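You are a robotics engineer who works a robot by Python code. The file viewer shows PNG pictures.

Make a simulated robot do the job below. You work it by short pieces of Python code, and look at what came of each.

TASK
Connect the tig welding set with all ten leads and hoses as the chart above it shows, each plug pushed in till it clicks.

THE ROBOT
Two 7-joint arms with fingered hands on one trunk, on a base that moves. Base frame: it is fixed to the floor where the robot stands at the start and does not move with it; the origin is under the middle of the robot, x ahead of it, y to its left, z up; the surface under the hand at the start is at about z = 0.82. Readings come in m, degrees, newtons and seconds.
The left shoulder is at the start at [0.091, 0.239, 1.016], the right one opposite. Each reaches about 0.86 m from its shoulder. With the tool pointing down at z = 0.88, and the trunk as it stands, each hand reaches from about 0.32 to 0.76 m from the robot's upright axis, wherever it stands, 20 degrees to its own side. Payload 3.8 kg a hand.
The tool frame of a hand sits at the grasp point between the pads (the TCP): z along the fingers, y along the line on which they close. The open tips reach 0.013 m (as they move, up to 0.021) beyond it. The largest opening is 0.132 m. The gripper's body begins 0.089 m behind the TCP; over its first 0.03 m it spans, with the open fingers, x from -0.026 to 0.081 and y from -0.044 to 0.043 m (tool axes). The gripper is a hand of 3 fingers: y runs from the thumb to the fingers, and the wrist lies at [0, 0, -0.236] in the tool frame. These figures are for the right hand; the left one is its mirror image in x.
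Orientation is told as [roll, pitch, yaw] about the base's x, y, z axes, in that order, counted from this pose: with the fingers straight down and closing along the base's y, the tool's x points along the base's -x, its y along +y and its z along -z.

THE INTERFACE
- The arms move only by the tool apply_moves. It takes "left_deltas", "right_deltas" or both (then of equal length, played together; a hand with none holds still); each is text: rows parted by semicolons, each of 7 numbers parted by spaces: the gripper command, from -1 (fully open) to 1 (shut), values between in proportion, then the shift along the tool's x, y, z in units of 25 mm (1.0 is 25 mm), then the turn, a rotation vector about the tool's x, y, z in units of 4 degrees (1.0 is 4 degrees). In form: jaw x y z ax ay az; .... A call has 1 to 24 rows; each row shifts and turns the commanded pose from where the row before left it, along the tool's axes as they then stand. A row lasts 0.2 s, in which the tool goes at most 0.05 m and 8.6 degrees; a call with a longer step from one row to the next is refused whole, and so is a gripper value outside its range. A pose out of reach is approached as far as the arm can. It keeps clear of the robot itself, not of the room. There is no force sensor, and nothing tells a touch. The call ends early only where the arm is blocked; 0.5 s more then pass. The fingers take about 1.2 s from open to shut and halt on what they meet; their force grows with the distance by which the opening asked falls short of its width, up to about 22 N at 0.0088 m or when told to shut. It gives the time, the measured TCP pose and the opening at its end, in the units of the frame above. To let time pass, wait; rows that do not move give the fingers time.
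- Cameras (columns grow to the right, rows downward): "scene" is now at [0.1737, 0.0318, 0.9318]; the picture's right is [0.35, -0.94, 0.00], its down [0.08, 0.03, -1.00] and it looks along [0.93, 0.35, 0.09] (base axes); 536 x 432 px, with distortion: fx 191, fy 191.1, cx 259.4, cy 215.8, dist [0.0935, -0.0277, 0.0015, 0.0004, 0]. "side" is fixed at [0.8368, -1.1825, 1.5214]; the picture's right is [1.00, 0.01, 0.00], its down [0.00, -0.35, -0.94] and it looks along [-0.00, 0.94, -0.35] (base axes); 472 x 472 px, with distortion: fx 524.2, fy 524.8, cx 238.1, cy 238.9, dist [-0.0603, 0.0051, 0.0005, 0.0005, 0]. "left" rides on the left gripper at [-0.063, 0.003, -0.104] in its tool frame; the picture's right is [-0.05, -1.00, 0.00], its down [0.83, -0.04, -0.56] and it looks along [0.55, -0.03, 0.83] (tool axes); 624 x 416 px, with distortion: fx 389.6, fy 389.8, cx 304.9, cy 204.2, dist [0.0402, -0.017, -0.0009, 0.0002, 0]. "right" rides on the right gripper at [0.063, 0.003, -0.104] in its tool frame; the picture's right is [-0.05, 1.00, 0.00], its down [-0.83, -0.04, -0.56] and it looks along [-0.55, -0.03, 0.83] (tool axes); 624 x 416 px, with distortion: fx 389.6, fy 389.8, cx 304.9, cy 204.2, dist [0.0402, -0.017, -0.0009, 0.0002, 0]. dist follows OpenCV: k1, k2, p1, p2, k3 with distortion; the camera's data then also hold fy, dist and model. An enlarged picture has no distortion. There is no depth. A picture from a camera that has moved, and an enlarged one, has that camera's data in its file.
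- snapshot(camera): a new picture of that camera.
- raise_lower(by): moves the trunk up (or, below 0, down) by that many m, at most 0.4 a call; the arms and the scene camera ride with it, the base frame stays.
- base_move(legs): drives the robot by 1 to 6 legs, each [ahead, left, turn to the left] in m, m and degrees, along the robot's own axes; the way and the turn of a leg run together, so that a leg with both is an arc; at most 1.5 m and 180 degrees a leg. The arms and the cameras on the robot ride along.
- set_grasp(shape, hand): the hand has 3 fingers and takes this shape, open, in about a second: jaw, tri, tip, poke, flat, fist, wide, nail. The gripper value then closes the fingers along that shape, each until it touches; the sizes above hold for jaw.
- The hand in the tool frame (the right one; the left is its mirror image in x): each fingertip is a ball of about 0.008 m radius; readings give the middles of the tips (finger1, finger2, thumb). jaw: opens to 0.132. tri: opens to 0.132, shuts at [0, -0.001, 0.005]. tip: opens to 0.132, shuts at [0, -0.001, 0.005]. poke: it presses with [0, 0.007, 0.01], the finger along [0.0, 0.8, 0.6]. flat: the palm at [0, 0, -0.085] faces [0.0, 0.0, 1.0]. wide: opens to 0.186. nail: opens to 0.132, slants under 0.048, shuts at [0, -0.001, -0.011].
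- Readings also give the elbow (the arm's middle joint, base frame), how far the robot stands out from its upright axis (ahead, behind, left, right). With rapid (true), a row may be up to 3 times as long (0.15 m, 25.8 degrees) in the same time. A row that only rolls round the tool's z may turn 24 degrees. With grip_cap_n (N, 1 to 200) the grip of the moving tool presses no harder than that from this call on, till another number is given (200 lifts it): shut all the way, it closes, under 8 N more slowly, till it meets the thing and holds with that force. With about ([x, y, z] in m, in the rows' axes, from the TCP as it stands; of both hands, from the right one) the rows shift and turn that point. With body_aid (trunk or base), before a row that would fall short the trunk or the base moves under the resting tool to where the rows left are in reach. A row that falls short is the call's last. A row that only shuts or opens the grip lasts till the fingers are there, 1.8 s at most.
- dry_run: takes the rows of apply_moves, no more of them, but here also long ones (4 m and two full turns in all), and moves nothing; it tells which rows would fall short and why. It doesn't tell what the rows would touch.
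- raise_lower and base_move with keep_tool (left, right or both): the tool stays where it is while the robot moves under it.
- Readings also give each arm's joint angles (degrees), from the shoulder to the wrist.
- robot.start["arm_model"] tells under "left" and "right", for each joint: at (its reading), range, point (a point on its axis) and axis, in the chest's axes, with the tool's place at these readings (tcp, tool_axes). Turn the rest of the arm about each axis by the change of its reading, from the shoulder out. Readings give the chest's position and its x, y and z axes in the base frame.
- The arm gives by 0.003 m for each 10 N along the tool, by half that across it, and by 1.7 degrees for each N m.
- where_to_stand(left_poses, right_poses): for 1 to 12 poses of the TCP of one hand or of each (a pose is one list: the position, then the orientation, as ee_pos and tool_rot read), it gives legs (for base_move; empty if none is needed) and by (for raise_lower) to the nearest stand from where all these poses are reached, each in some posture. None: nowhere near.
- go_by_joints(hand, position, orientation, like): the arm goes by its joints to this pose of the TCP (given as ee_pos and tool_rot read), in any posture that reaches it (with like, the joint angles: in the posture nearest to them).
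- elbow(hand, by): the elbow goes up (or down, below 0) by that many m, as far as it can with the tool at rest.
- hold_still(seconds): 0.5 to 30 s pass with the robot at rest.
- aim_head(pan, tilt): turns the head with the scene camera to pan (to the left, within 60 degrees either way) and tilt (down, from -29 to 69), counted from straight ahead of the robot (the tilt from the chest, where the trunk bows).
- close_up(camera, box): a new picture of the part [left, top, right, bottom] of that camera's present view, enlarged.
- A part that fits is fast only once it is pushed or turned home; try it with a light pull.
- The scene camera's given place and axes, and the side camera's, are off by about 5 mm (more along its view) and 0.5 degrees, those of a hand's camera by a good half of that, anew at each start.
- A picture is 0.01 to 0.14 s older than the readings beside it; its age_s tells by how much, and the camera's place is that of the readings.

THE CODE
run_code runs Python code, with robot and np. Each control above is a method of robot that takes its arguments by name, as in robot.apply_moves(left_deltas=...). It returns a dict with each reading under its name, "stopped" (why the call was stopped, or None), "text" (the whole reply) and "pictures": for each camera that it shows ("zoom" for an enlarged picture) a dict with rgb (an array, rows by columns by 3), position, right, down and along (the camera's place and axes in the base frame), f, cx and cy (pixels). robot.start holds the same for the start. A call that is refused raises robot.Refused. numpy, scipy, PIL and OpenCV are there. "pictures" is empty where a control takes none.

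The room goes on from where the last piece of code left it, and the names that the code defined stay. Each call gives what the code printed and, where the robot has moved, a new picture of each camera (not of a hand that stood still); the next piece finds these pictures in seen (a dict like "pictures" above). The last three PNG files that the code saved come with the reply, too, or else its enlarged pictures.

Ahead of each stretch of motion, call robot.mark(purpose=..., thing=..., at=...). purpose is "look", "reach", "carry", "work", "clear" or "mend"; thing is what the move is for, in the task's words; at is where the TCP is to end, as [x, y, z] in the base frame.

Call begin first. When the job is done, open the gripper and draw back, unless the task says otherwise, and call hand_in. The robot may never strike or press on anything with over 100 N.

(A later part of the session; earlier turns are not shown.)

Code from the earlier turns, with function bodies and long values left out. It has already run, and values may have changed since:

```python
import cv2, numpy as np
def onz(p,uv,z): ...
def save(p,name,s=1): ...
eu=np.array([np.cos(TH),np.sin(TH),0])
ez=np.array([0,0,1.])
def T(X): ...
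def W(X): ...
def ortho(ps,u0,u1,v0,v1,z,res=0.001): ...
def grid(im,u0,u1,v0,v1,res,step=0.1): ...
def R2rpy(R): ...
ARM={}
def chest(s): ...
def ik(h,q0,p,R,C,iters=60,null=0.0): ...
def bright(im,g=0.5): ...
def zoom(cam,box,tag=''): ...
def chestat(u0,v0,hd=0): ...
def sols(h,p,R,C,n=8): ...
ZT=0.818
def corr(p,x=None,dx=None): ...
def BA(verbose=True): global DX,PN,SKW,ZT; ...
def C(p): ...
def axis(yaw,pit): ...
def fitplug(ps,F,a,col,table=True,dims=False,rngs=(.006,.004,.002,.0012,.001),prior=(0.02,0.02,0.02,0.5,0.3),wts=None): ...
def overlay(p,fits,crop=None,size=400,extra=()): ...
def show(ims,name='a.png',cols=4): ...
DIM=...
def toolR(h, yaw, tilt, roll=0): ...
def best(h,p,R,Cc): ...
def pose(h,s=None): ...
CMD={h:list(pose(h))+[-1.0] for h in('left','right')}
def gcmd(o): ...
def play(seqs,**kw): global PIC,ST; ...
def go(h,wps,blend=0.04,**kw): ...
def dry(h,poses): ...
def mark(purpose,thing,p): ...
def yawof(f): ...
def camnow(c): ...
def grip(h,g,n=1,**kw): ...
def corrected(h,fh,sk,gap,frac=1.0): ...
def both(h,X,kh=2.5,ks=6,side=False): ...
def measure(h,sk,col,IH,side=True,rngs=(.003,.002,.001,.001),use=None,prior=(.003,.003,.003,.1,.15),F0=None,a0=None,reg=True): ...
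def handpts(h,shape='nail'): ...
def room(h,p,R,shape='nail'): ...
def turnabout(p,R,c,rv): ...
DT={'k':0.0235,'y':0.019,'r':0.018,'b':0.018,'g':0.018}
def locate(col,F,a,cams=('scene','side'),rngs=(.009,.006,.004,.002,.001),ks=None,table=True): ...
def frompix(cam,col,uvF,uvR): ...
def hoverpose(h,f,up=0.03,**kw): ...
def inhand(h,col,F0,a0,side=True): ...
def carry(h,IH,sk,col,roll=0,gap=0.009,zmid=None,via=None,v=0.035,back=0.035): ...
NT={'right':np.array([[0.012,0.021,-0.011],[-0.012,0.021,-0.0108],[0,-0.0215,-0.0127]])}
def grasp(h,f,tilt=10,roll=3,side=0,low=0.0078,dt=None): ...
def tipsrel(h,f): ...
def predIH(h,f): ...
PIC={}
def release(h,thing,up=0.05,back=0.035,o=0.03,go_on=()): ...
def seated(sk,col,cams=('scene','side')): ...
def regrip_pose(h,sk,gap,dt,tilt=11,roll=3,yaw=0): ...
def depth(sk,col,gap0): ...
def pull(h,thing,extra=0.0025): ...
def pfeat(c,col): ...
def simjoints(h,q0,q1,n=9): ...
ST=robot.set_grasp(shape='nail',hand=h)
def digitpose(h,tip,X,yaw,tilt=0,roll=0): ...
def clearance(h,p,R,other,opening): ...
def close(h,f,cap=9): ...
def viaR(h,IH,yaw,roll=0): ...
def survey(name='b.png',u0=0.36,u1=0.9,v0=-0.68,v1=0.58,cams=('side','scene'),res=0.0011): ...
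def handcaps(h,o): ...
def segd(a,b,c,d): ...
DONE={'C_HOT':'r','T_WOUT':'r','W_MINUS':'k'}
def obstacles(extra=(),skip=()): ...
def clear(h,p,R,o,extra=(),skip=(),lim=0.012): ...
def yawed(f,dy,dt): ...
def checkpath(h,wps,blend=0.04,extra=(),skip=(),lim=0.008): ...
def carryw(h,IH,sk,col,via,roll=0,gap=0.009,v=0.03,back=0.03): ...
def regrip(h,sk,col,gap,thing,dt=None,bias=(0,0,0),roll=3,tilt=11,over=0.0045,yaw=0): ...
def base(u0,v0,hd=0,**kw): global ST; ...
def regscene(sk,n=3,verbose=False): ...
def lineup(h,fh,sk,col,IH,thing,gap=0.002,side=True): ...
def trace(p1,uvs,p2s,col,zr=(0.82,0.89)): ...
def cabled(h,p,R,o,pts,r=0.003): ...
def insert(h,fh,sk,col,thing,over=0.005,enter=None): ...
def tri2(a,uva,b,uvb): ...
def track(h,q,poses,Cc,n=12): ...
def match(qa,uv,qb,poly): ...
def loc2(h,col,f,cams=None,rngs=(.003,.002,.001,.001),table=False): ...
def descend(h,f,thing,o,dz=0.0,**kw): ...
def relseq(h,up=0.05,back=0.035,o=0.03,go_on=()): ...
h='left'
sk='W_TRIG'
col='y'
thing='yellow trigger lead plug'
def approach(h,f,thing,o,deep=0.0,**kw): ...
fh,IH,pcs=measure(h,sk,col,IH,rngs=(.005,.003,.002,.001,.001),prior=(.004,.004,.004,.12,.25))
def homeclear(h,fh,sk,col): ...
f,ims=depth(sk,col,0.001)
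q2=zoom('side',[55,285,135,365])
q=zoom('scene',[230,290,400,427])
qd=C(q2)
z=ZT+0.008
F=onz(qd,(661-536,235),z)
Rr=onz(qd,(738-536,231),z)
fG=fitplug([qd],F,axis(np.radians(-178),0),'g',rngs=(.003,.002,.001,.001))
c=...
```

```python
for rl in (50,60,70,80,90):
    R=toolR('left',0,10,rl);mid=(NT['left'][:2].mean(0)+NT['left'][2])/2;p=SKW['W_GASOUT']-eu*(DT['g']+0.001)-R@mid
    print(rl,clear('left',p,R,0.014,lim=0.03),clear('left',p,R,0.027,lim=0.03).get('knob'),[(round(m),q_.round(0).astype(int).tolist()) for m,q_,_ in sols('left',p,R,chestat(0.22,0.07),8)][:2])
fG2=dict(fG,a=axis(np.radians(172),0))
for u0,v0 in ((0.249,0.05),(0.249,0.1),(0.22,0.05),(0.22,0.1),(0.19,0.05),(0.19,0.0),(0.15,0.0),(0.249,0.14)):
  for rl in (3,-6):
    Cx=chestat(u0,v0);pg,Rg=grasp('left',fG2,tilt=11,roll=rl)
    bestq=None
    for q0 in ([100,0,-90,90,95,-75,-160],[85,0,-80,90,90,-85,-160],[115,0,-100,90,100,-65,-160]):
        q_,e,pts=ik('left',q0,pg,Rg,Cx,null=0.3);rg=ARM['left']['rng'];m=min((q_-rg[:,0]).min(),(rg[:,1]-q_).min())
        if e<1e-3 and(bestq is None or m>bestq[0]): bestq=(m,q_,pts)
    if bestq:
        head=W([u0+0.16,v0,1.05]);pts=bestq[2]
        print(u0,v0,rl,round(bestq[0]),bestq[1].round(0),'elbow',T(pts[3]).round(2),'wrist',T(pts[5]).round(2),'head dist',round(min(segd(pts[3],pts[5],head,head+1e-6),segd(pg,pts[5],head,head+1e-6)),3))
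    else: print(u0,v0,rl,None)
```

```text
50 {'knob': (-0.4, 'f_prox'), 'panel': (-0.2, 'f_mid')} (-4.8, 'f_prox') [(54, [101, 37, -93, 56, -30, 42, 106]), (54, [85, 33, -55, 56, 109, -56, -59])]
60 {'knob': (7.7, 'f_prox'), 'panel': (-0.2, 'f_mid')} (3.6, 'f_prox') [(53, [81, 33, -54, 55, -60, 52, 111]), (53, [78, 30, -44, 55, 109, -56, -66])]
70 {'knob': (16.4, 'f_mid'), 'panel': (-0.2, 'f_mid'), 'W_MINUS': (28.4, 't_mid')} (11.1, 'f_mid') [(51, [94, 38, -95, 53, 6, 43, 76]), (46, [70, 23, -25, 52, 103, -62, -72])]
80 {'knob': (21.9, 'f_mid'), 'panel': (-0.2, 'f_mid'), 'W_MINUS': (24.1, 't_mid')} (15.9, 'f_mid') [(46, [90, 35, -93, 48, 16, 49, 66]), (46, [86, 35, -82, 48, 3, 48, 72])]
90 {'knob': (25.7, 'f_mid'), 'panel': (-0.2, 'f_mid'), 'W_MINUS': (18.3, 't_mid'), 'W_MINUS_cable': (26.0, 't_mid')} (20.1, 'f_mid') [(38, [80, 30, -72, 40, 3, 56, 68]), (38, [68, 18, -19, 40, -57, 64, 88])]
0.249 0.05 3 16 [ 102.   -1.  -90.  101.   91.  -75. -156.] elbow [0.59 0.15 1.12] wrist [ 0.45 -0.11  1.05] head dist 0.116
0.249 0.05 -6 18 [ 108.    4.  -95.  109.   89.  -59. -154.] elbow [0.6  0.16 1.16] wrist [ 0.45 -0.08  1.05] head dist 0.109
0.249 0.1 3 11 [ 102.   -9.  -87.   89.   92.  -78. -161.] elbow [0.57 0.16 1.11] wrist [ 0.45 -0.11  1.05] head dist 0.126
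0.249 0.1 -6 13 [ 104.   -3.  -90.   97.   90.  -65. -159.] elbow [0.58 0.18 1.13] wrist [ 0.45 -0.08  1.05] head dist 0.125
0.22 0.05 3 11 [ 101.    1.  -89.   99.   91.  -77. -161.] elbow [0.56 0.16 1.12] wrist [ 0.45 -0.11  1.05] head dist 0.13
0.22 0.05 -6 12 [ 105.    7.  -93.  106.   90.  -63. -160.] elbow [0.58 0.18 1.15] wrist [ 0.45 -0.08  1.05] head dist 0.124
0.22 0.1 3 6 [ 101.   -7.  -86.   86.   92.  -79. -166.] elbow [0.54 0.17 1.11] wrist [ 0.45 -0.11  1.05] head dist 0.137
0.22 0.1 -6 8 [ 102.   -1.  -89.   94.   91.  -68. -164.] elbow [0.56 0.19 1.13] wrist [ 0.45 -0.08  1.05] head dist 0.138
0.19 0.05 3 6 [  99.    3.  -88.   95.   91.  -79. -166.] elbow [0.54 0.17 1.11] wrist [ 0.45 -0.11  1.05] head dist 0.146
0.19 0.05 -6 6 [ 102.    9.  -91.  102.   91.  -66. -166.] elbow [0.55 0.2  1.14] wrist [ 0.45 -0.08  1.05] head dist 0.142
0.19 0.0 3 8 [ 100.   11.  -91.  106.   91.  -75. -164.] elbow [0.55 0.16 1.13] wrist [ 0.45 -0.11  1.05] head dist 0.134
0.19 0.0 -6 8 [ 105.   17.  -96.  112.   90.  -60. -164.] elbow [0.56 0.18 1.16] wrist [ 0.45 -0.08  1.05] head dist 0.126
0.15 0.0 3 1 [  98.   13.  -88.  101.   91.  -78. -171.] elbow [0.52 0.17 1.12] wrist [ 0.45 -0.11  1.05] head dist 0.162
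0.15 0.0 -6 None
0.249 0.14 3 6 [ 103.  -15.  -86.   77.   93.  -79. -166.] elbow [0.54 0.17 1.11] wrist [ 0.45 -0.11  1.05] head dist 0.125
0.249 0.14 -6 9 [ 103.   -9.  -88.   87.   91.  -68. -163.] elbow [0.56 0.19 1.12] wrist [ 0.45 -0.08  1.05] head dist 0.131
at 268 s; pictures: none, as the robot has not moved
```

```python
seq=relseq('left',up=0.045,back=0.05,o=0.031,go_on=[(W([0.76,-0.07,1.015]),toolR('left',-25,12,-4),gcmd(0.03),0.04)])
w={}
for p,R,g in seq:
    for k,v in clear('left',p,R,0.031).items(): w[k]=min(w.get(k,(99,)),v)
print(w)
mark('clear',thing+' in WELDER TRIGGER',seq[-1][0]);play({'left':seq})
pg,Rg=grasp('left',fG2,tilt=11,roll=0)
mark('reach','green gas hose, second plug',pg)
base(0.249,0.08)
g=gcmd(0.026)
lw=[(W([0.64,-0.03,1.0]),toolR('left',-95,10,0),g,0.045),(W([0.49,-0.115,0.93]),toolR('left',-160,12,0),g,0.04),(pg+ez*0.045,Rg,g,0.025)]
for x in track('left',ST['left_joint angles'],[pose('left')]+[w_[:2] for w_ in lw]+[(pg,Rg)],chest(ST)): print(x)
dry('left',lw+[(pg,Rg)])
```

```text
{'W_TRIG': (5.2, 'f_dist'), 'W_TRIG_cable': (9.9, 'f_dist'), 'panel': (1.2, 'f_dist'), 'knob': (8.9, 't_prox')}
left at [ 0.759  -0.0717  1.0136] err mm [-1.  -1.7 -1.4] deg [-0.   0.1 -0. ] open 0.0317 q [125.4, 39.9, -96.0, 91.9, 102.8, -70.9, -40.1] chest z 1.1568 t 270.8
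base None [0.2504 0.0784 0.    ] 17.1
(array([115.,  29., -78.,  96., 103., -76., -95.]), np.float64(0.0), array([0.62, 0.31, 1.25]))
(array([ 108.,    5.,  -74.,   92.,   99.,  -82., -142.]), np.float64(0.0), array([0.6 , 0.19, 1.17]))
(array([ 104.,   -2.,  -82.,  100.,   93.,  -79., -157.]), np.float64(0.1), array([0.59, 0.17, 1.13]))
(array([ 103.,   -3.,  -89.,   97.,   91.,  -73., -158.]), np.float64(0.1), array([0.58, 0.16, 1.12]))
every row is in reach
left fingertips at the last pose, as now bent (base frame): [[0.425, 0.057, 0.827], [0.401, 0.054, 0.832], [0.421, 0.007, 0.83]]
at 273 s; pictures: scene, right, left, side
```

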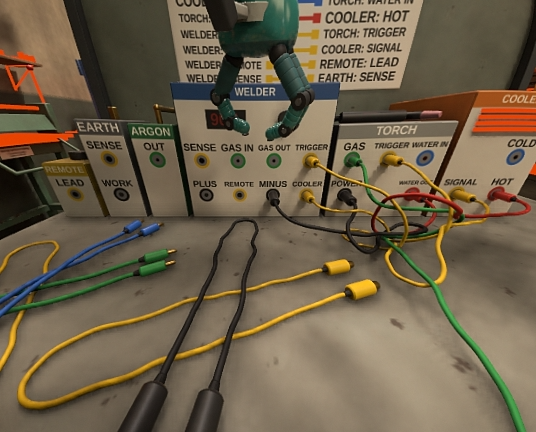

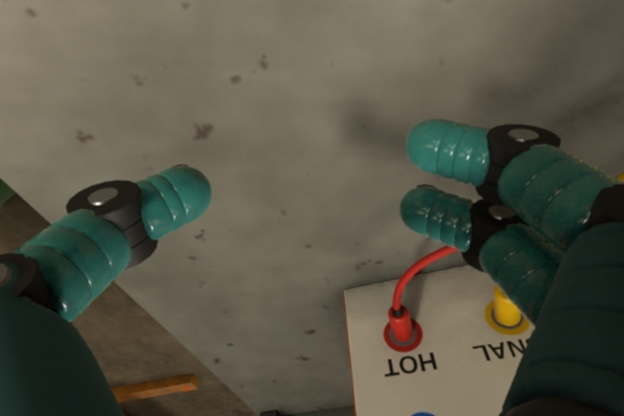

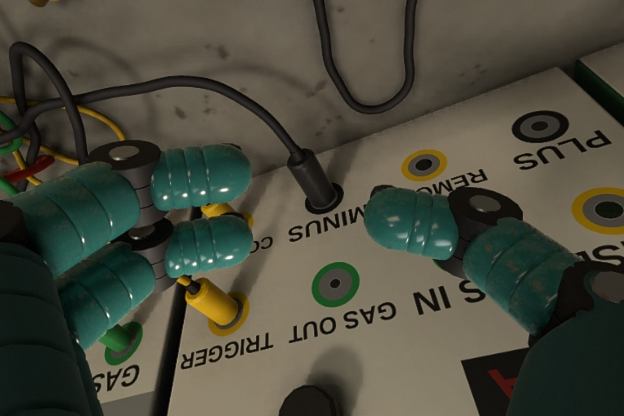

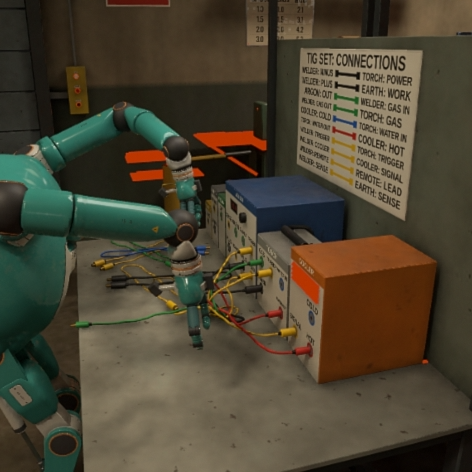

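```python
h='left';sk='W_GASOUT';col='g';thing='green gas hose plug'
go(h,lw,blend=0.06);PIC.clear()
f=loc2(h,col,fG2,cams=('left','side'),rngs=(.012,.008,.005,.003,.002,.001),table=False)
```

```text
left at [ 0.4054 -0.0915  0.8636] err mm [-0.8  0.3 -0.2] deg [0.  0.1 0.2] open 0.0259 q [112.0, -0.8, -86.8, 99.6, 99.2, -70.9, -157.6] chest z 1.1581 t 278.1
g face [ 0.3885 -0.0895  0.8275] yaw 169.1 pitch 0.0 [76, 81]
at 278 s; pictures: scene, left, side, a.png
```

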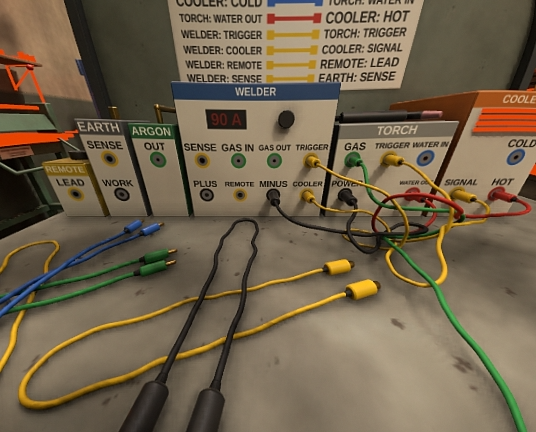

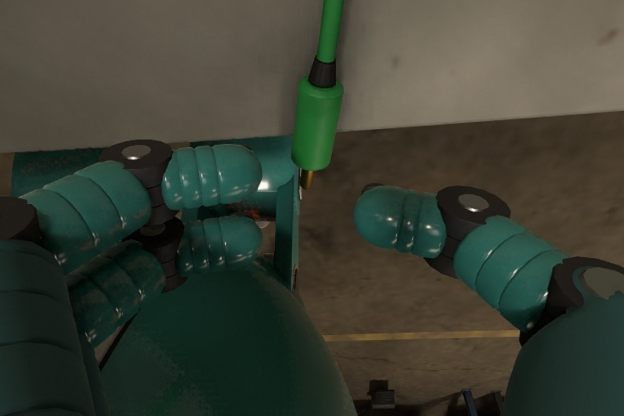

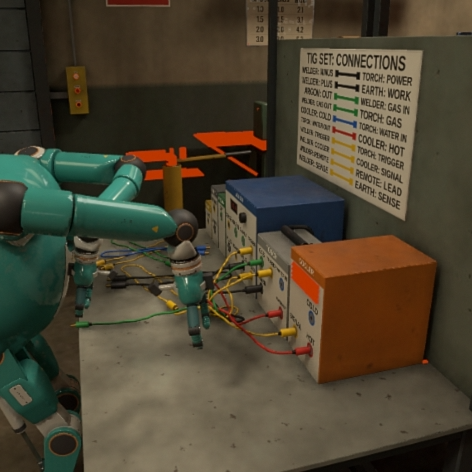

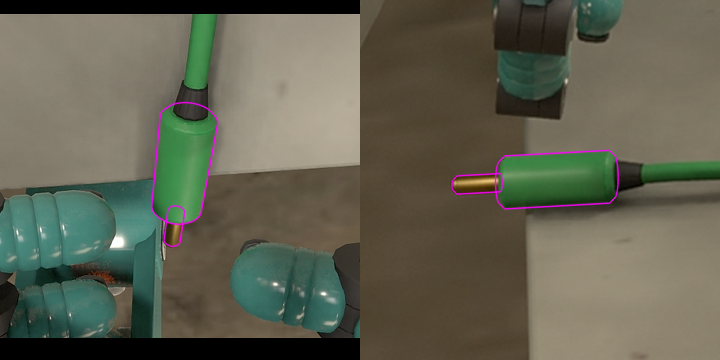

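```python
descend(h,f,thing,0.026,dz=-0.0005,tilt=8,roll=3,dt=0.0205)
IH=close(h,f,cap=10);PIC.clear()
pp,RR=pose(h);fh,IH=inhand(h,col,pp+RR@IH[0],RR@IH[1])
```

```text
left at [ 0.4062 -0.0915  0.8187] err mm [-1.4  0.9  2. ] deg [-0.1  0.   0.2] open 0.0262 q [110.2, -6.0, -92.2, 95.1, 95.0, -70.5, -159.1] chest z 1.1582 t 279.3
 tips (back, left, up) mm [[31.4, -21.3, 2.0], [8.2, -21.7, 4.5], [19.8, 20.8, 2.1]]
left at [ 0.4062 -0.0916  0.8186] err mm [-1.5  0.7  1.9] deg [-0.1  0.1  0.2] open 0.0162 q [110.2, -6.0, -92.2, 95.2, 94.9, -70.4, -159.0] chest z 1.1582 t 280.0
 tips (back, left, up) mm [[30.9, -15.8, 0.9], [7.2, -14.5, 5.1], [19.3, 16.2, 2.5]]
in tool [ 0.0192 -0.0006 -0.0068] [0.9887 0.0069 0.1501] [168.9  -0.5] [68, 0, 35]
 tips (back, left, up) mm [[31.1, -15.9, 0.1], [7.5, -14.5, 4.5], [19.7, 16.1, 1.8]]
at 280 s; pictures: scene, left, side, a.png
```

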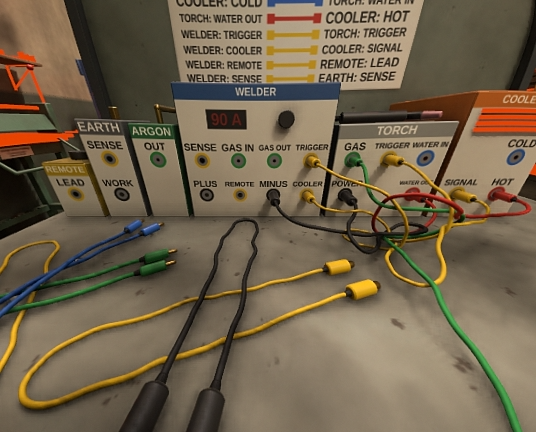

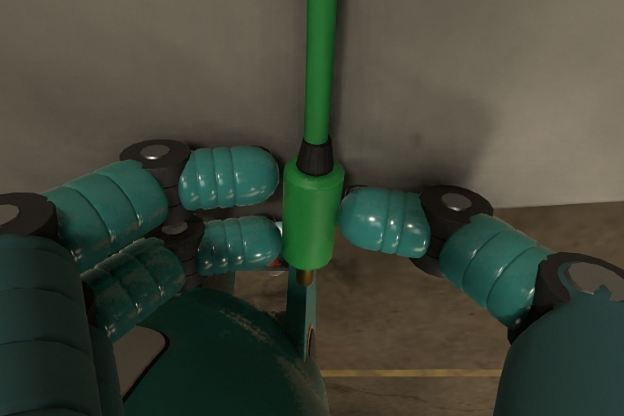

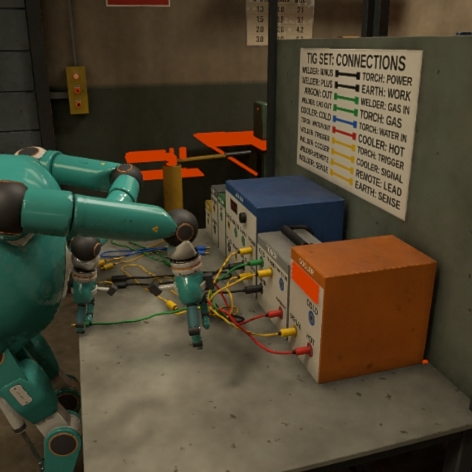

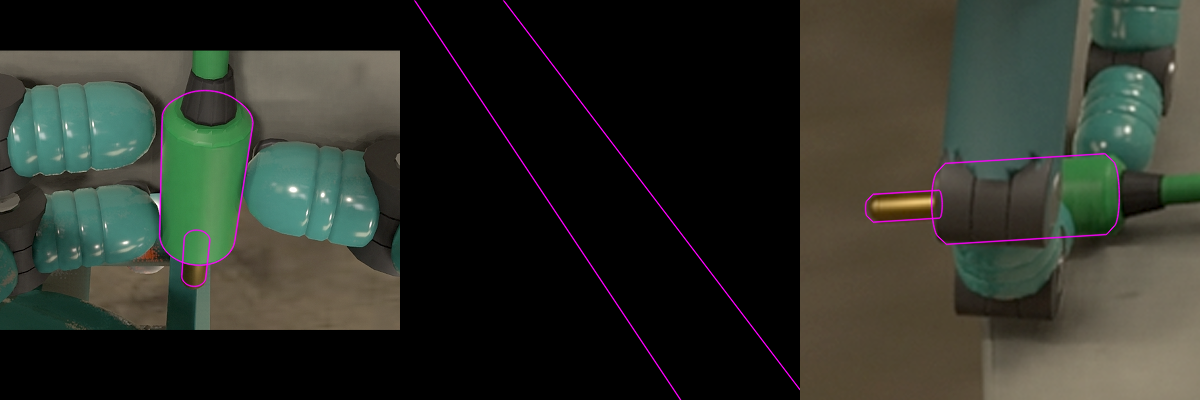

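```python
pc,Rc=CMD[h][:2]
play({h:[(pc+ez*0.0015,Rc,1.0)]*3},grip_cap_n=14);print(ST['left_fingertips']);tipsrel(h,fh)
```

```text
left at [ 0.4065 -0.0913  0.8176] err mm [-1.2  1.1 -0.6] deg [-0.1  0.   0.2] open 0.0111 q [110.2, -5.9, -92.2, 95.2, 95.0, -70.6, -159.1] chest z 1.1581 t 280.9
[[-0.0122, 0.0125, -0.011], [0.0118, 0.0121, -0.0113], [0.0002, -0.0153, -0.0125]]
 tips (back, left, up) mm [[31.8, -13.7, -0.9], [8.1, -13.0, 3.0], [20.0, 14.3, 1.1]]
at 281 s; pictures: scene, left, side
```

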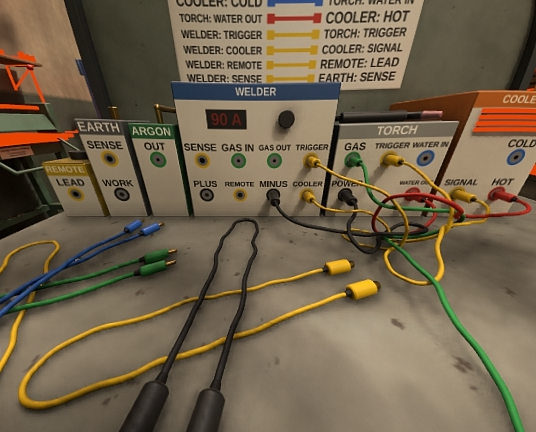

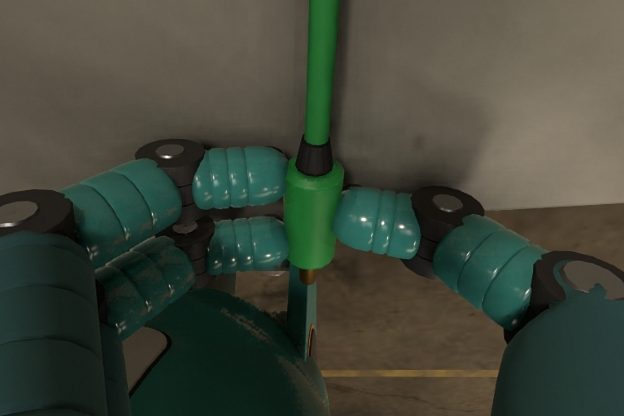

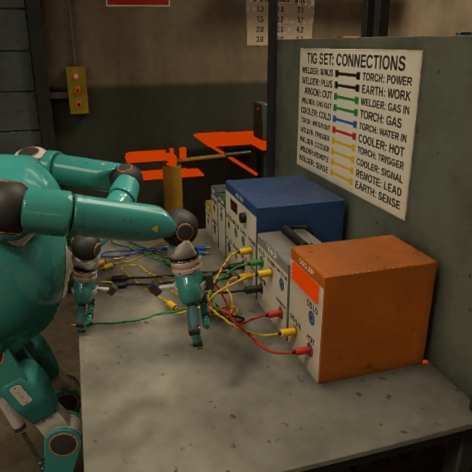

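```python
IH=(np.array([0.0197,-0.0012,-0.0078]),np.array([0.989,0.0,0.148]));IH=(IH[0],IH[1]/np.linalg.norm(IH[1]))
pc,Rc=CMD[h][:2]
wps=[(pc+W([0.012,-0.004,0.05]),toolR(h,-186,6,2),1.0,0.02)]+carryw(h,IH,sk,col,via=[([0.52,-0.115,0.94],-135,0),([0.66,-0.04,0.985],-55,18),([0.775,0.035,0.972],-8,55)],roll=68,gap=0.009,v=0.035,back=0.025)
checkpath(h,wps);dry(h,wps)
for x in track(h,ST['left_joint angles'],[pose(h)]+[w[:2] for w in wps],chest(ST)): print(x)
```

```text
path clearance {}
every row is in reach
left fingertips at the last pose, as now bent (base frame): [[0.792, 0.283, 0.972], [0.813, 0.293, 0.972], [0.799, 0.299, 0.947]]
(array([ 109.,   -3.,  -83.,   98.,   93.,  -79., -154.]), np.float64(0.0), array([0.58, 0.15, 1.16]))
(array([ 114.,    9.,  -79.,   92.,  100.,  -76., -119.]), np.float64(0.1), array([0.6 , 0.2 , 1.21]))
(array([106.,  28., -72.,  87., 106., -76., -64.]), np.float64(0.0), array([0.62, 0.32, 1.19]))
(array([ 68.,  38., -38.,  90.,  96., -63., -45.]), np.float64(0.0), array([0.57, 0.44, 1.03]))
(array([ 60.,  26., -23.,  79.,  91., -61., -55.]), np.float64(0.0), array([0.55, 0.4 , 0.97]))
(array([ 63.,  23., -20.,  71.,  91., -64., -59.]), np.float64(0.0), array([0.56, 0.38, 0.98]))
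at 281 s; pictures: scene, side
```

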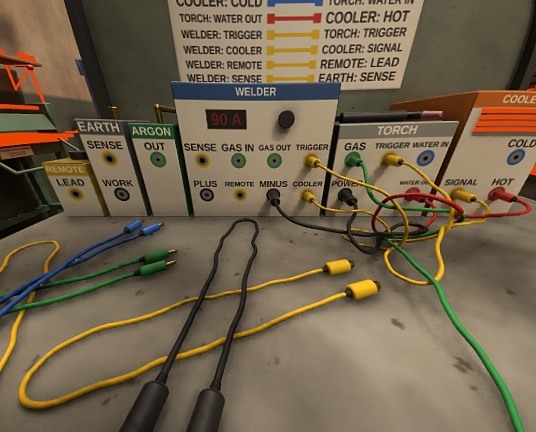

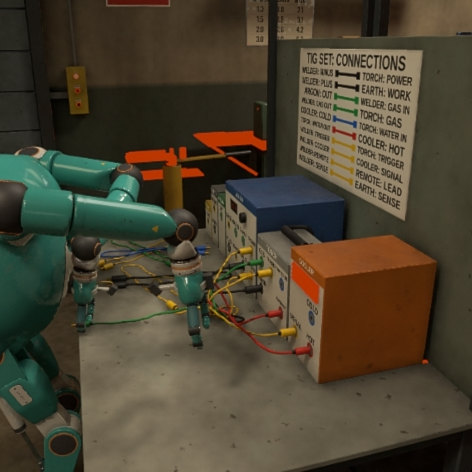

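```python
mark('carry',thing+' to WELDER GAS OUT',wps[-1][0])
go(h,wps,blend=0.05);PIC.clear()
fh,IH,pcs=measure(h,sk,col,IH,rngs=(.005,.003,.002,.001,.001),prior=(.004,.004,.004,.2,.2));tipsrel(h,fh);homeclear(h,fh,sk,col)
```

```text
left at [0.8527 0.0359 0.956 ] err mm [-1.3  1.7 -0.9] deg [-0.2  0.2  0.2] open 0.0103 q [78.6, 42.2, -62.5, 72.3, 135.7, -38.9, -72.6] chest z 1.1562 t 288.3
 left shift [0.6 0.3 1.3] n123 r[16.82 11.97]; scene shift [ 0.   0.2 -0. ] n62 r[16.49 11.81]; side shift [-0.1  0.1  0.1] n134 r[15.89 11.83];
tip-socket [-11.1  -1.4  -2. ] face [-25.1  -0.8  -1.8] yaw,pitch [-2.2 -0.7] [29, 24, 32] sd [0.3 0.2 0.1] [0.5 0.4]
in tool [ 0.0185 -0.0011 -0.0052] [0.982  0.0063 0.1886] was [ 0.0197 -0.0012 -0.0078] [0.989 0.    0.148]
 tips (back, left, up) mm [[30.7, -4.4, 12.2], [7.2, -0.5, 13.0], [19.1, 8.4, -12.4]]
{'knob': (13.6, 'f_mid'), 'panel': (-2.6, 'f_mid')}
at 288 s; pictures: scene, left, side, a.png
```

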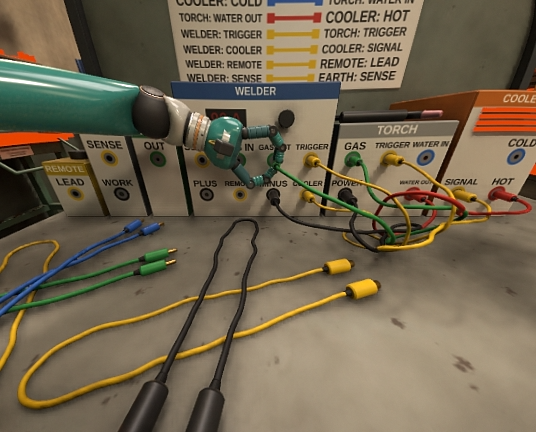

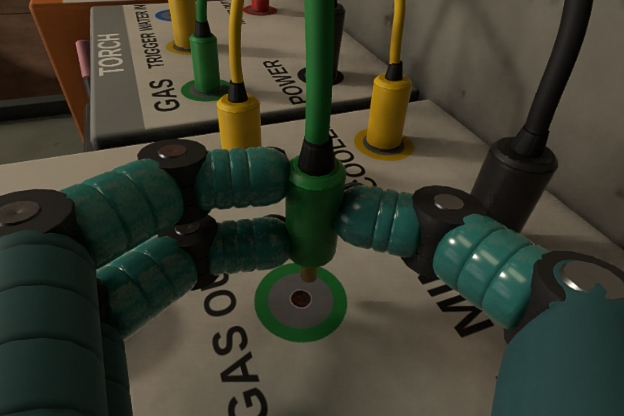

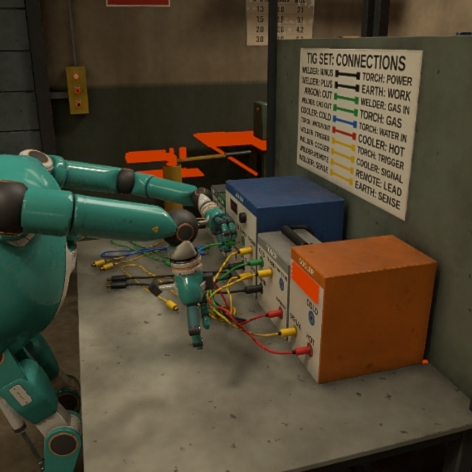

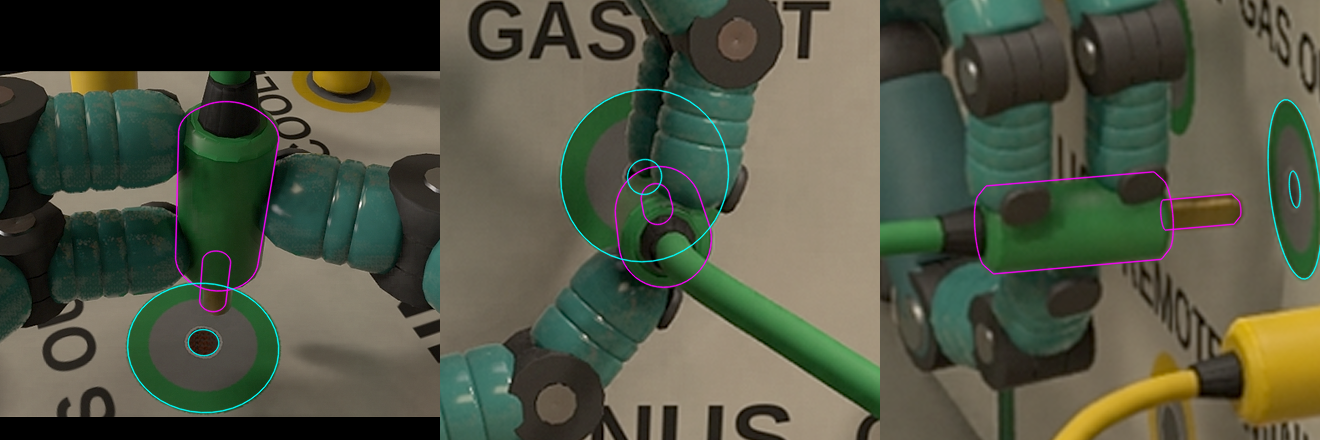

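```python
ok=insert(h,fh,sk,col,thing+' in WELDER GAS OUT')
f,ims=depth(sk,col,0.001);show(ims)
```

```text
left at [0.8686 0.0351 0.9586] err mm [-1.8  0.7  0.1] deg [-0.3 -0.1 -0.2] open 0.0102 q [79.8, 40.9, -63.6, 69.0, 137.4, -38.0, -74.2] chest z 1.1581 t 289.8
left at [0.8777 0.0334 0.9578] err mm [-6.7 -1.  -0.7] deg [-0.3  0.1 -0.5] open 0.0099 q [80.3, 38.9, -62.5, 64.6, 137.6, -40.7, -75.7] chest z 1.1589 t 291.0
W_GASOUT face [-1.3 -0.1  0. ] [ 0.9 -1.5] [14, 19, 31]
 tips (back, left, up) mm [[30.2, -6.4, 11.5], [6.6, -3.2, 12.9], [18.2, 5.8, -12.2]]
at 291 s; pictures: scene, left, side, a.png
```

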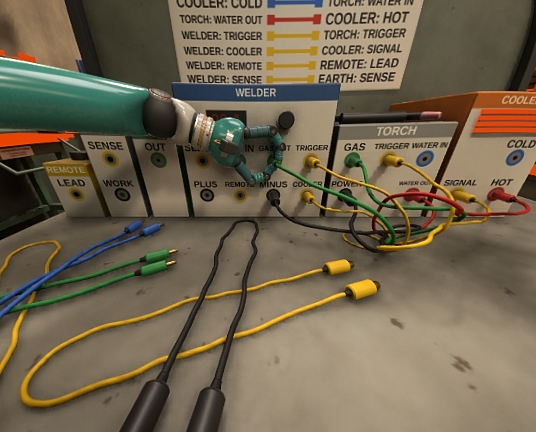

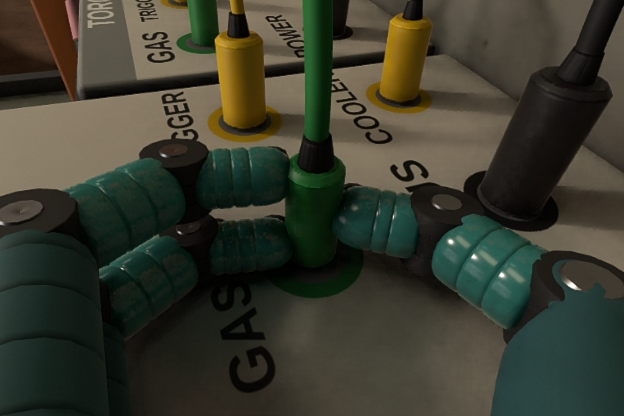

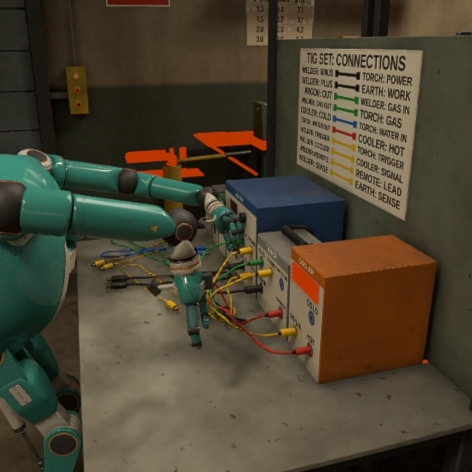

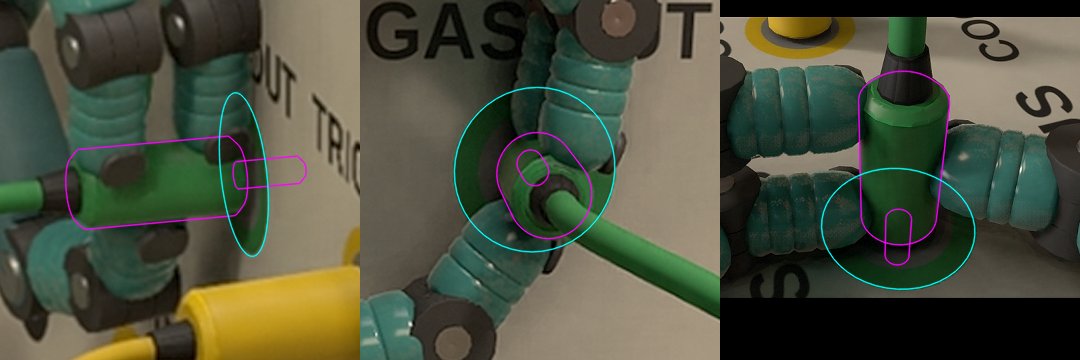

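```python
def shiftgrip(h,thing,back,push,o):
    pc,Rc=CMD[h][:2];e=T(pose(h)[0]-pc)[0];p0=pc+eu*e*0.8;g=gcmd(o);p1=pc+eu*(e-back)
    mark('work',thing,p1+eu*push)
    play({h:[(p0,Rc,g),(p1-eu*0.0005,Rc,g),(p1-eu*0.0005,Rc,g),(p1,Rc,g)]})
    grip(h,1.0,grip_cap_n=200)
    go(h,[(p1+eu*push,Rc,1.0,0.003)])
shiftgrip(h,thing+' in WELDER GAS OUT',0.0035,0.0013+0.005,0.023)
f,ims=depth(sk,col,0.0005);show(ims)
```

```text
left at [0.8735 0.0351 0.9586] err mm [-0.7  0.7  0.1] deg [-0.3  0.  -0.1] open 0.0217 q [79.7, 40.2, -62.8, 67.5, 136.7, -39.0, -74.3] chest z 1.1566 t 292.1
left at [0.8735 0.0349 0.9584] err mm [-0.7  0.5 -0.1] deg [-0.3 -0.1 -0.2] open 0.0114 q [79.7, 40.2, -62.7, 67.5, 136.8, -39.0, -74.4] chest z 1.1566 t 293.6
left at [0.8744 0.0348 0.9565] err mm [-6.1  0.4 -2. ] deg [-0.2  0.  -0.5] open 0.0113 q [79.8, 39.5, -62.3, 66.0, 136.8, -40.2, -74.9] chest z 1.157 t 294.7
W_GASOUT face [-0.1 -0.   0. ] [ 0.4 -2.4] [18, 15, 29]
 tips (back, left, up) mm [[35.6, -5.7, 10.4], [11.8, -1.3, 12.6], [22.7, 7.4, -12.9]]
at 295 s; pictures: scene, left, side, a.png
```

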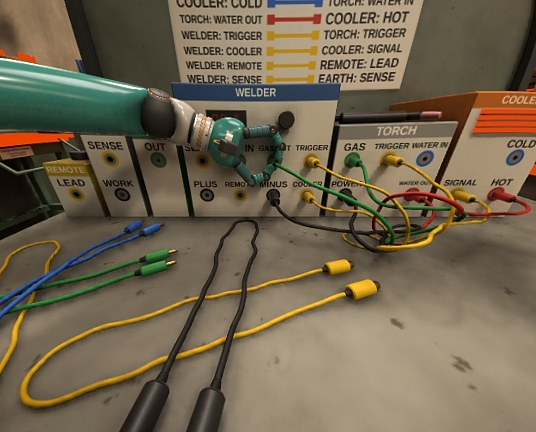

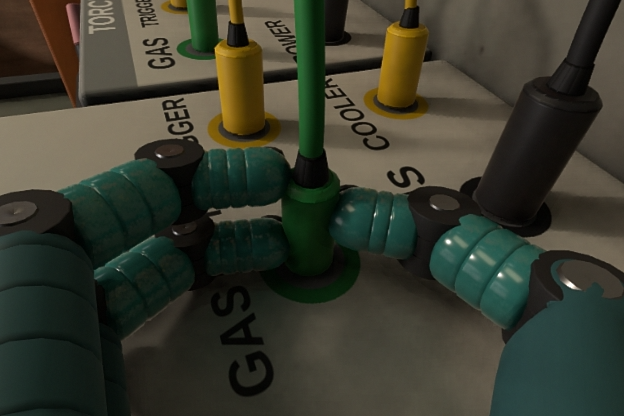

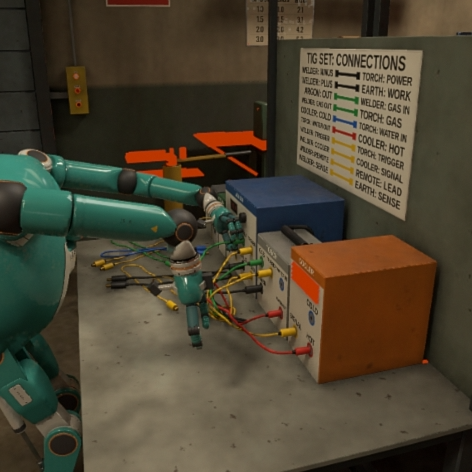

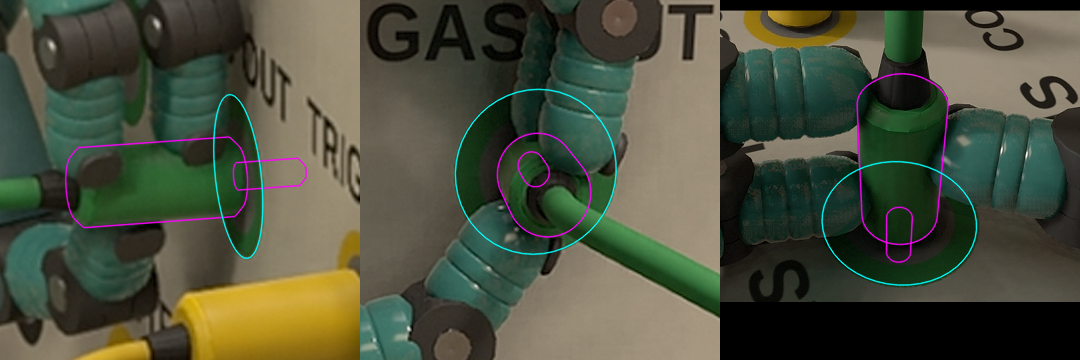

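```python
pull(h,thing+' in WELDER GAS OUT')
f,ims=depth(sk,col,0.0005);show(ims)
ps=[C(camnow('scene'))]+[C(zoom('scene',[x,y,x+160,y+128])) for y in (200,300) for x in (0,125)]
ps2=[corr(zoom('side',[x,y,x+80,y+80])) for y in (222,) for x in (80,150)]
u0,u1,v0,v1,res=0.39,0.9,-0.12,0.57,0.0008
save(np.vstack([grid(bright(ortho(p_,u0,u1,v0,v1,ZT+0.006,res),0.75),u0,u1,v0,v1,res) for p_ in (ps,ps2)]),'b.png')
```

```text
left at [0.8738 0.0348 0.9579] err mm [ 3.   0.3 -0.6] deg [-0.2 -0.2 -0. ] open 0.0109 q [79.4, 40.3, -62.4, 67.9, 136.2, -38.7, -74.0] chest z 1.1569 t 295.8
W_GASOUT face [0.1 0.  0.1] [ 0.1 -2.3] [16, 20, 30]
 tips (back, left, up) mm [[36.5, -6.0, 11.8], [12.4, -1.7, 13.4], [23.7, 7.2, -11.5]]
at 296 s; pictures: scene, side, a.png, b.png
```

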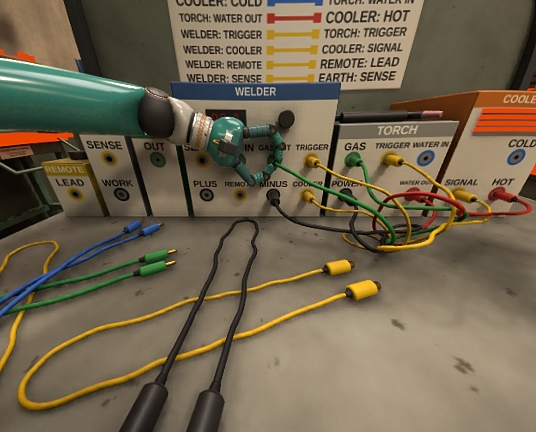

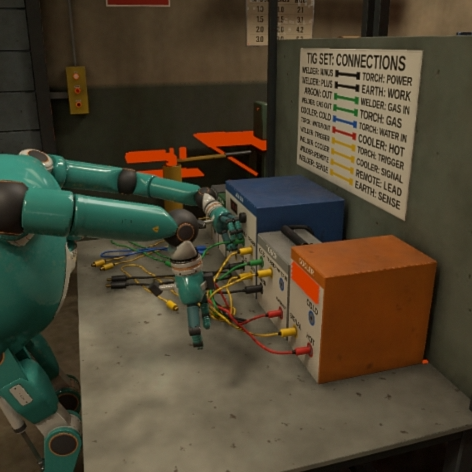

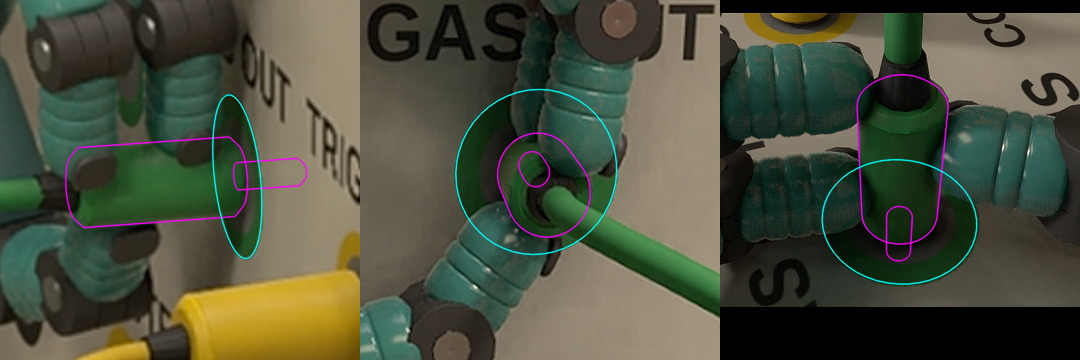

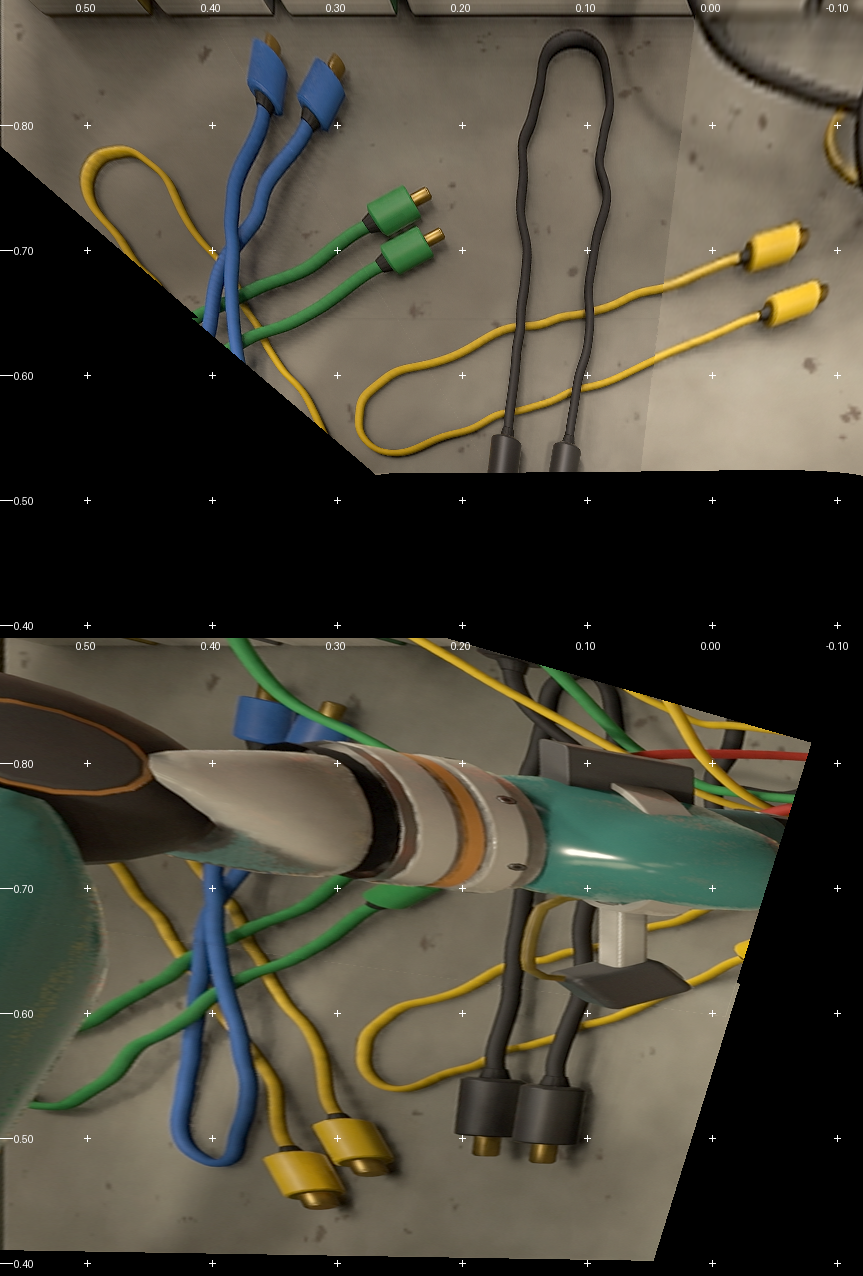

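```python
DONE[sk]=col
print(robot.start['stands out'],ST['stands out'])
import re
print([l for l in ST['text'].split('\n') if 'stands' in l])
q=zoom('side',[0,300,172,472]);save(bright(q['rgb'],0.55),'a.png')
Ba=dict(F=W([0.831,0.303,ZT+0.0085]),a=axis(np.radians(-27),0),col='b',d=DIM['b']);Bb=dict(F=W([0.846,0.351,ZT+0.0085]),a=axis(np.radians(-7),0),col='b',d=DIM['b'])
for u0,v0 in ((0.249,0.08),(0.249,0.12),(0.249,0.16),(0.249,0.2),(0.27,0.14)):
    Cx=chestat(u0,v0);row=[]
    for f_ in (Ba,Bb):
        row.append(best('right',*grasp('right',f_,tilt=12,roll=4),Cx))
    for s_,rl in (('C_COLD',-45),('C_COLD',-20),('T_WIN',-8)):
        row.append(best('right',*regrip_pose('right',s_,0,0.02,tilt=12,roll=rl),Cx))
    print(u0,v0,row)
```

```text
[0.497, 0.283, 0.56, 0.313] [0.645, 0.28, 0.421, 0.618]
['stands out: [0.645, 0.28, 0.421, 0.618]']
0.249 0.08 [None, None, (36, 67, 66), (42, 57, 71), (35, 73, 65)]
0.249 0.12 [None, None, (43, 62, 67), (47, 49, 70), (45, 70, 68)]
0.249 0.16 [(11, 19, -12), None, (45, 56, 68), (34, 36, 66), (45, 66, 70)]
0.249 0.2 [(26, 44, 3), (13, 18, -10), (45, 47, 23), None, (34, 60, 68)]
0.27 0.14 [(11, 23, -12), None, (33, 68, 10), (45, 54, 24), (46, 75, 73)]
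at 296 s; pictures: a.png
```

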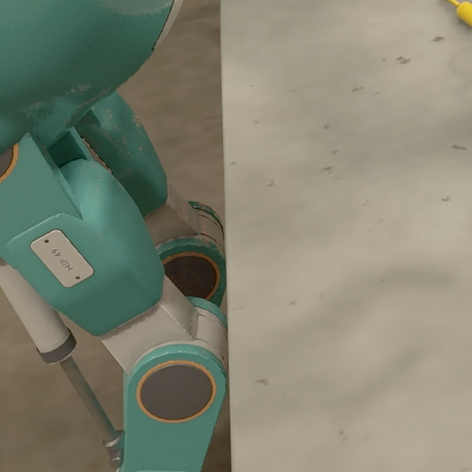

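```python
Ba,i1=locate('b',Ba['F'],Ba['a'],cams=('scene',));Bb,i2=locate('b',Bb['F'],Bb['a'],cams=('scene',));show(i1+i2)
def ctr(f,d=None): return f['F']-f['a']*(d if d is not None else f['d']['L']/2)
print(T(ctr(Ba)),T(ctr(Bb)))
tipF=[0,0.059,0.005]
Xg=[0.820,0.3315,ZT+0.013]
pd_,Rd=digitpose('left',tipF,Xg,-20,6,-12)
print(T(pd_),T(pd_+Rd@np.array([0,-0.059,0.004])),T(pd_-Rd[:,2]*0.236),best('left',pd_,Rd,chest(ST)))
seq=relseq('left',up=0.045,back=0.035,o=0.027,go_on=[(W([0.80,0.2,0.97]),toolR('left',-8,10,30),gcmd(0.06),0.04),(pd_+ez*0.085,Rd,gcmd(0.1),0.035),(pd_+ez*0.04,Rd,gcmd(0.1),0.02)])
w={}
for p,R,g in seq:
    for k,v in clear('left',p,R,min(0.06,(1-g)*0.066),lim=0.02).items(): w[k]=min(w.get(k,(99,)),v)
print(w,len(seq));dry('left',[s_[:2] for s_ in seq[3::2]])
```

```text
b face [0.8339 0.302  0.8279] yaw -27.9 pitch 0.5 [90]
b face [0.849  0.35   0.8278] yaw -7.4 pitch -0.3 [80]
[0.8189 0.31   0.8277] [0.8322 0.3522 0.8279]
[0.8389 0.3849 0.8496] [0.8593 0.4398 0.858 ] [0.799  0.3475 1.0792] (43, 82, 61)
{'knob': (8.9, 'f_mid'), 'W_GASOUT': (3.5, 't_dist'), 'W_GASOUT_cable': (6.1, 't_dist'), 'panel': (4.0, 'f_mid')} 19
every row is in reach
left fingertips at the last pose, as now bent (base frame): [[0.675, 0.599, 0.91], [0.699, 0.599, 0.911], [0.688, 0.625, 0.917]]
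at 296 s; pictures: scene, side, a.png
```

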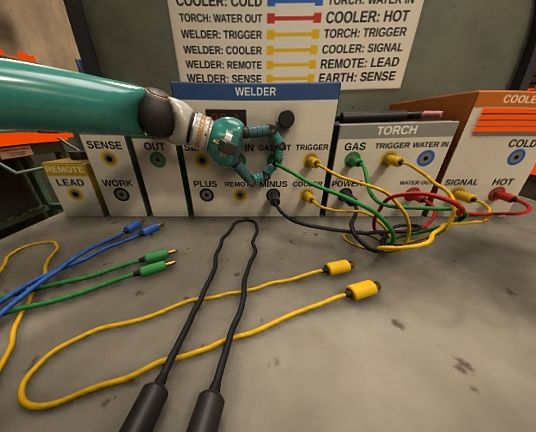

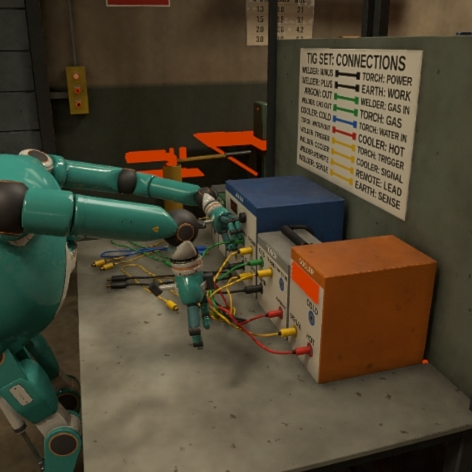

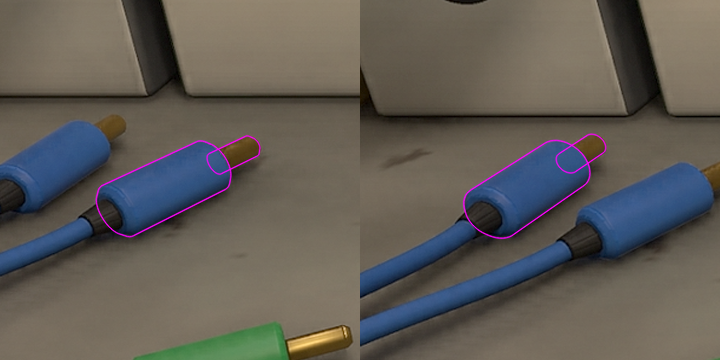

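```python
Xg=[0.8255,0.332,ZT+0.013]
pd_,Rd=digitpose('left',tipF,Xg,-18,6,-12)
seq=relseq('left',up=0.045,back=0.035,o=0.027,go_on=[(W([0.80,0.2,0.97]),toolR('left',-8,10,30),gcmd(0.06),0.04),(pd_+ez*0.08,Rd,gcmd(0.1),0.035),(pd_+ez*0.035,Rd,gcmd(0.1),0.02)])
mark('clear',thing+' in WELDER GAS OUT',seq[6][0]);mark('reach','blue water hose (part its two plugs)',pd_)
play({'left':seq});PIC.clear()
Ba,i1=locate('b',Ba['F'],Ba['a'],cams=('scene','left'),rngs=(.003,.002,.001));Bb,i2=locate('b',Bb['F'],Bb['a'],cams=('scene','left'),rngs=(.003,.002,.001));show(i1+i2)
pp,RR=pose('left');print([T(pp+RR@np.array(t)) for t in ST['left_fingertips']],T(ctr(Ba)),T(ctr(Bb)))
```

```text
left at [0.8409 0.3861 0.8844] err mm [-1.6  0.1 -0.2] deg [-0.   0.1  0. ] open 0.0979 q [101.5, 61.8, -97.5, 81.6, 88.6, -69.0, -65.4] chest z 1.1574 t 300.0
b face [0.8327 0.3013 0.8287] yaw -26.2 pitch -0.5 [89, 26]
b face [0.8469 0.349  0.8285] yaw -7.3 pitch -0.6 [49, 58]
[array([0.8135, 0.3369, 0.8668]), array([0.8352, 0.3284, 0.869 ]), array([0.8596, 0.4416, 0.8932])] [0.8174 0.3088 0.8288] [0.83   0.3512 0.8287]
at 300 s; pictures: scene, left, side, a.png
```

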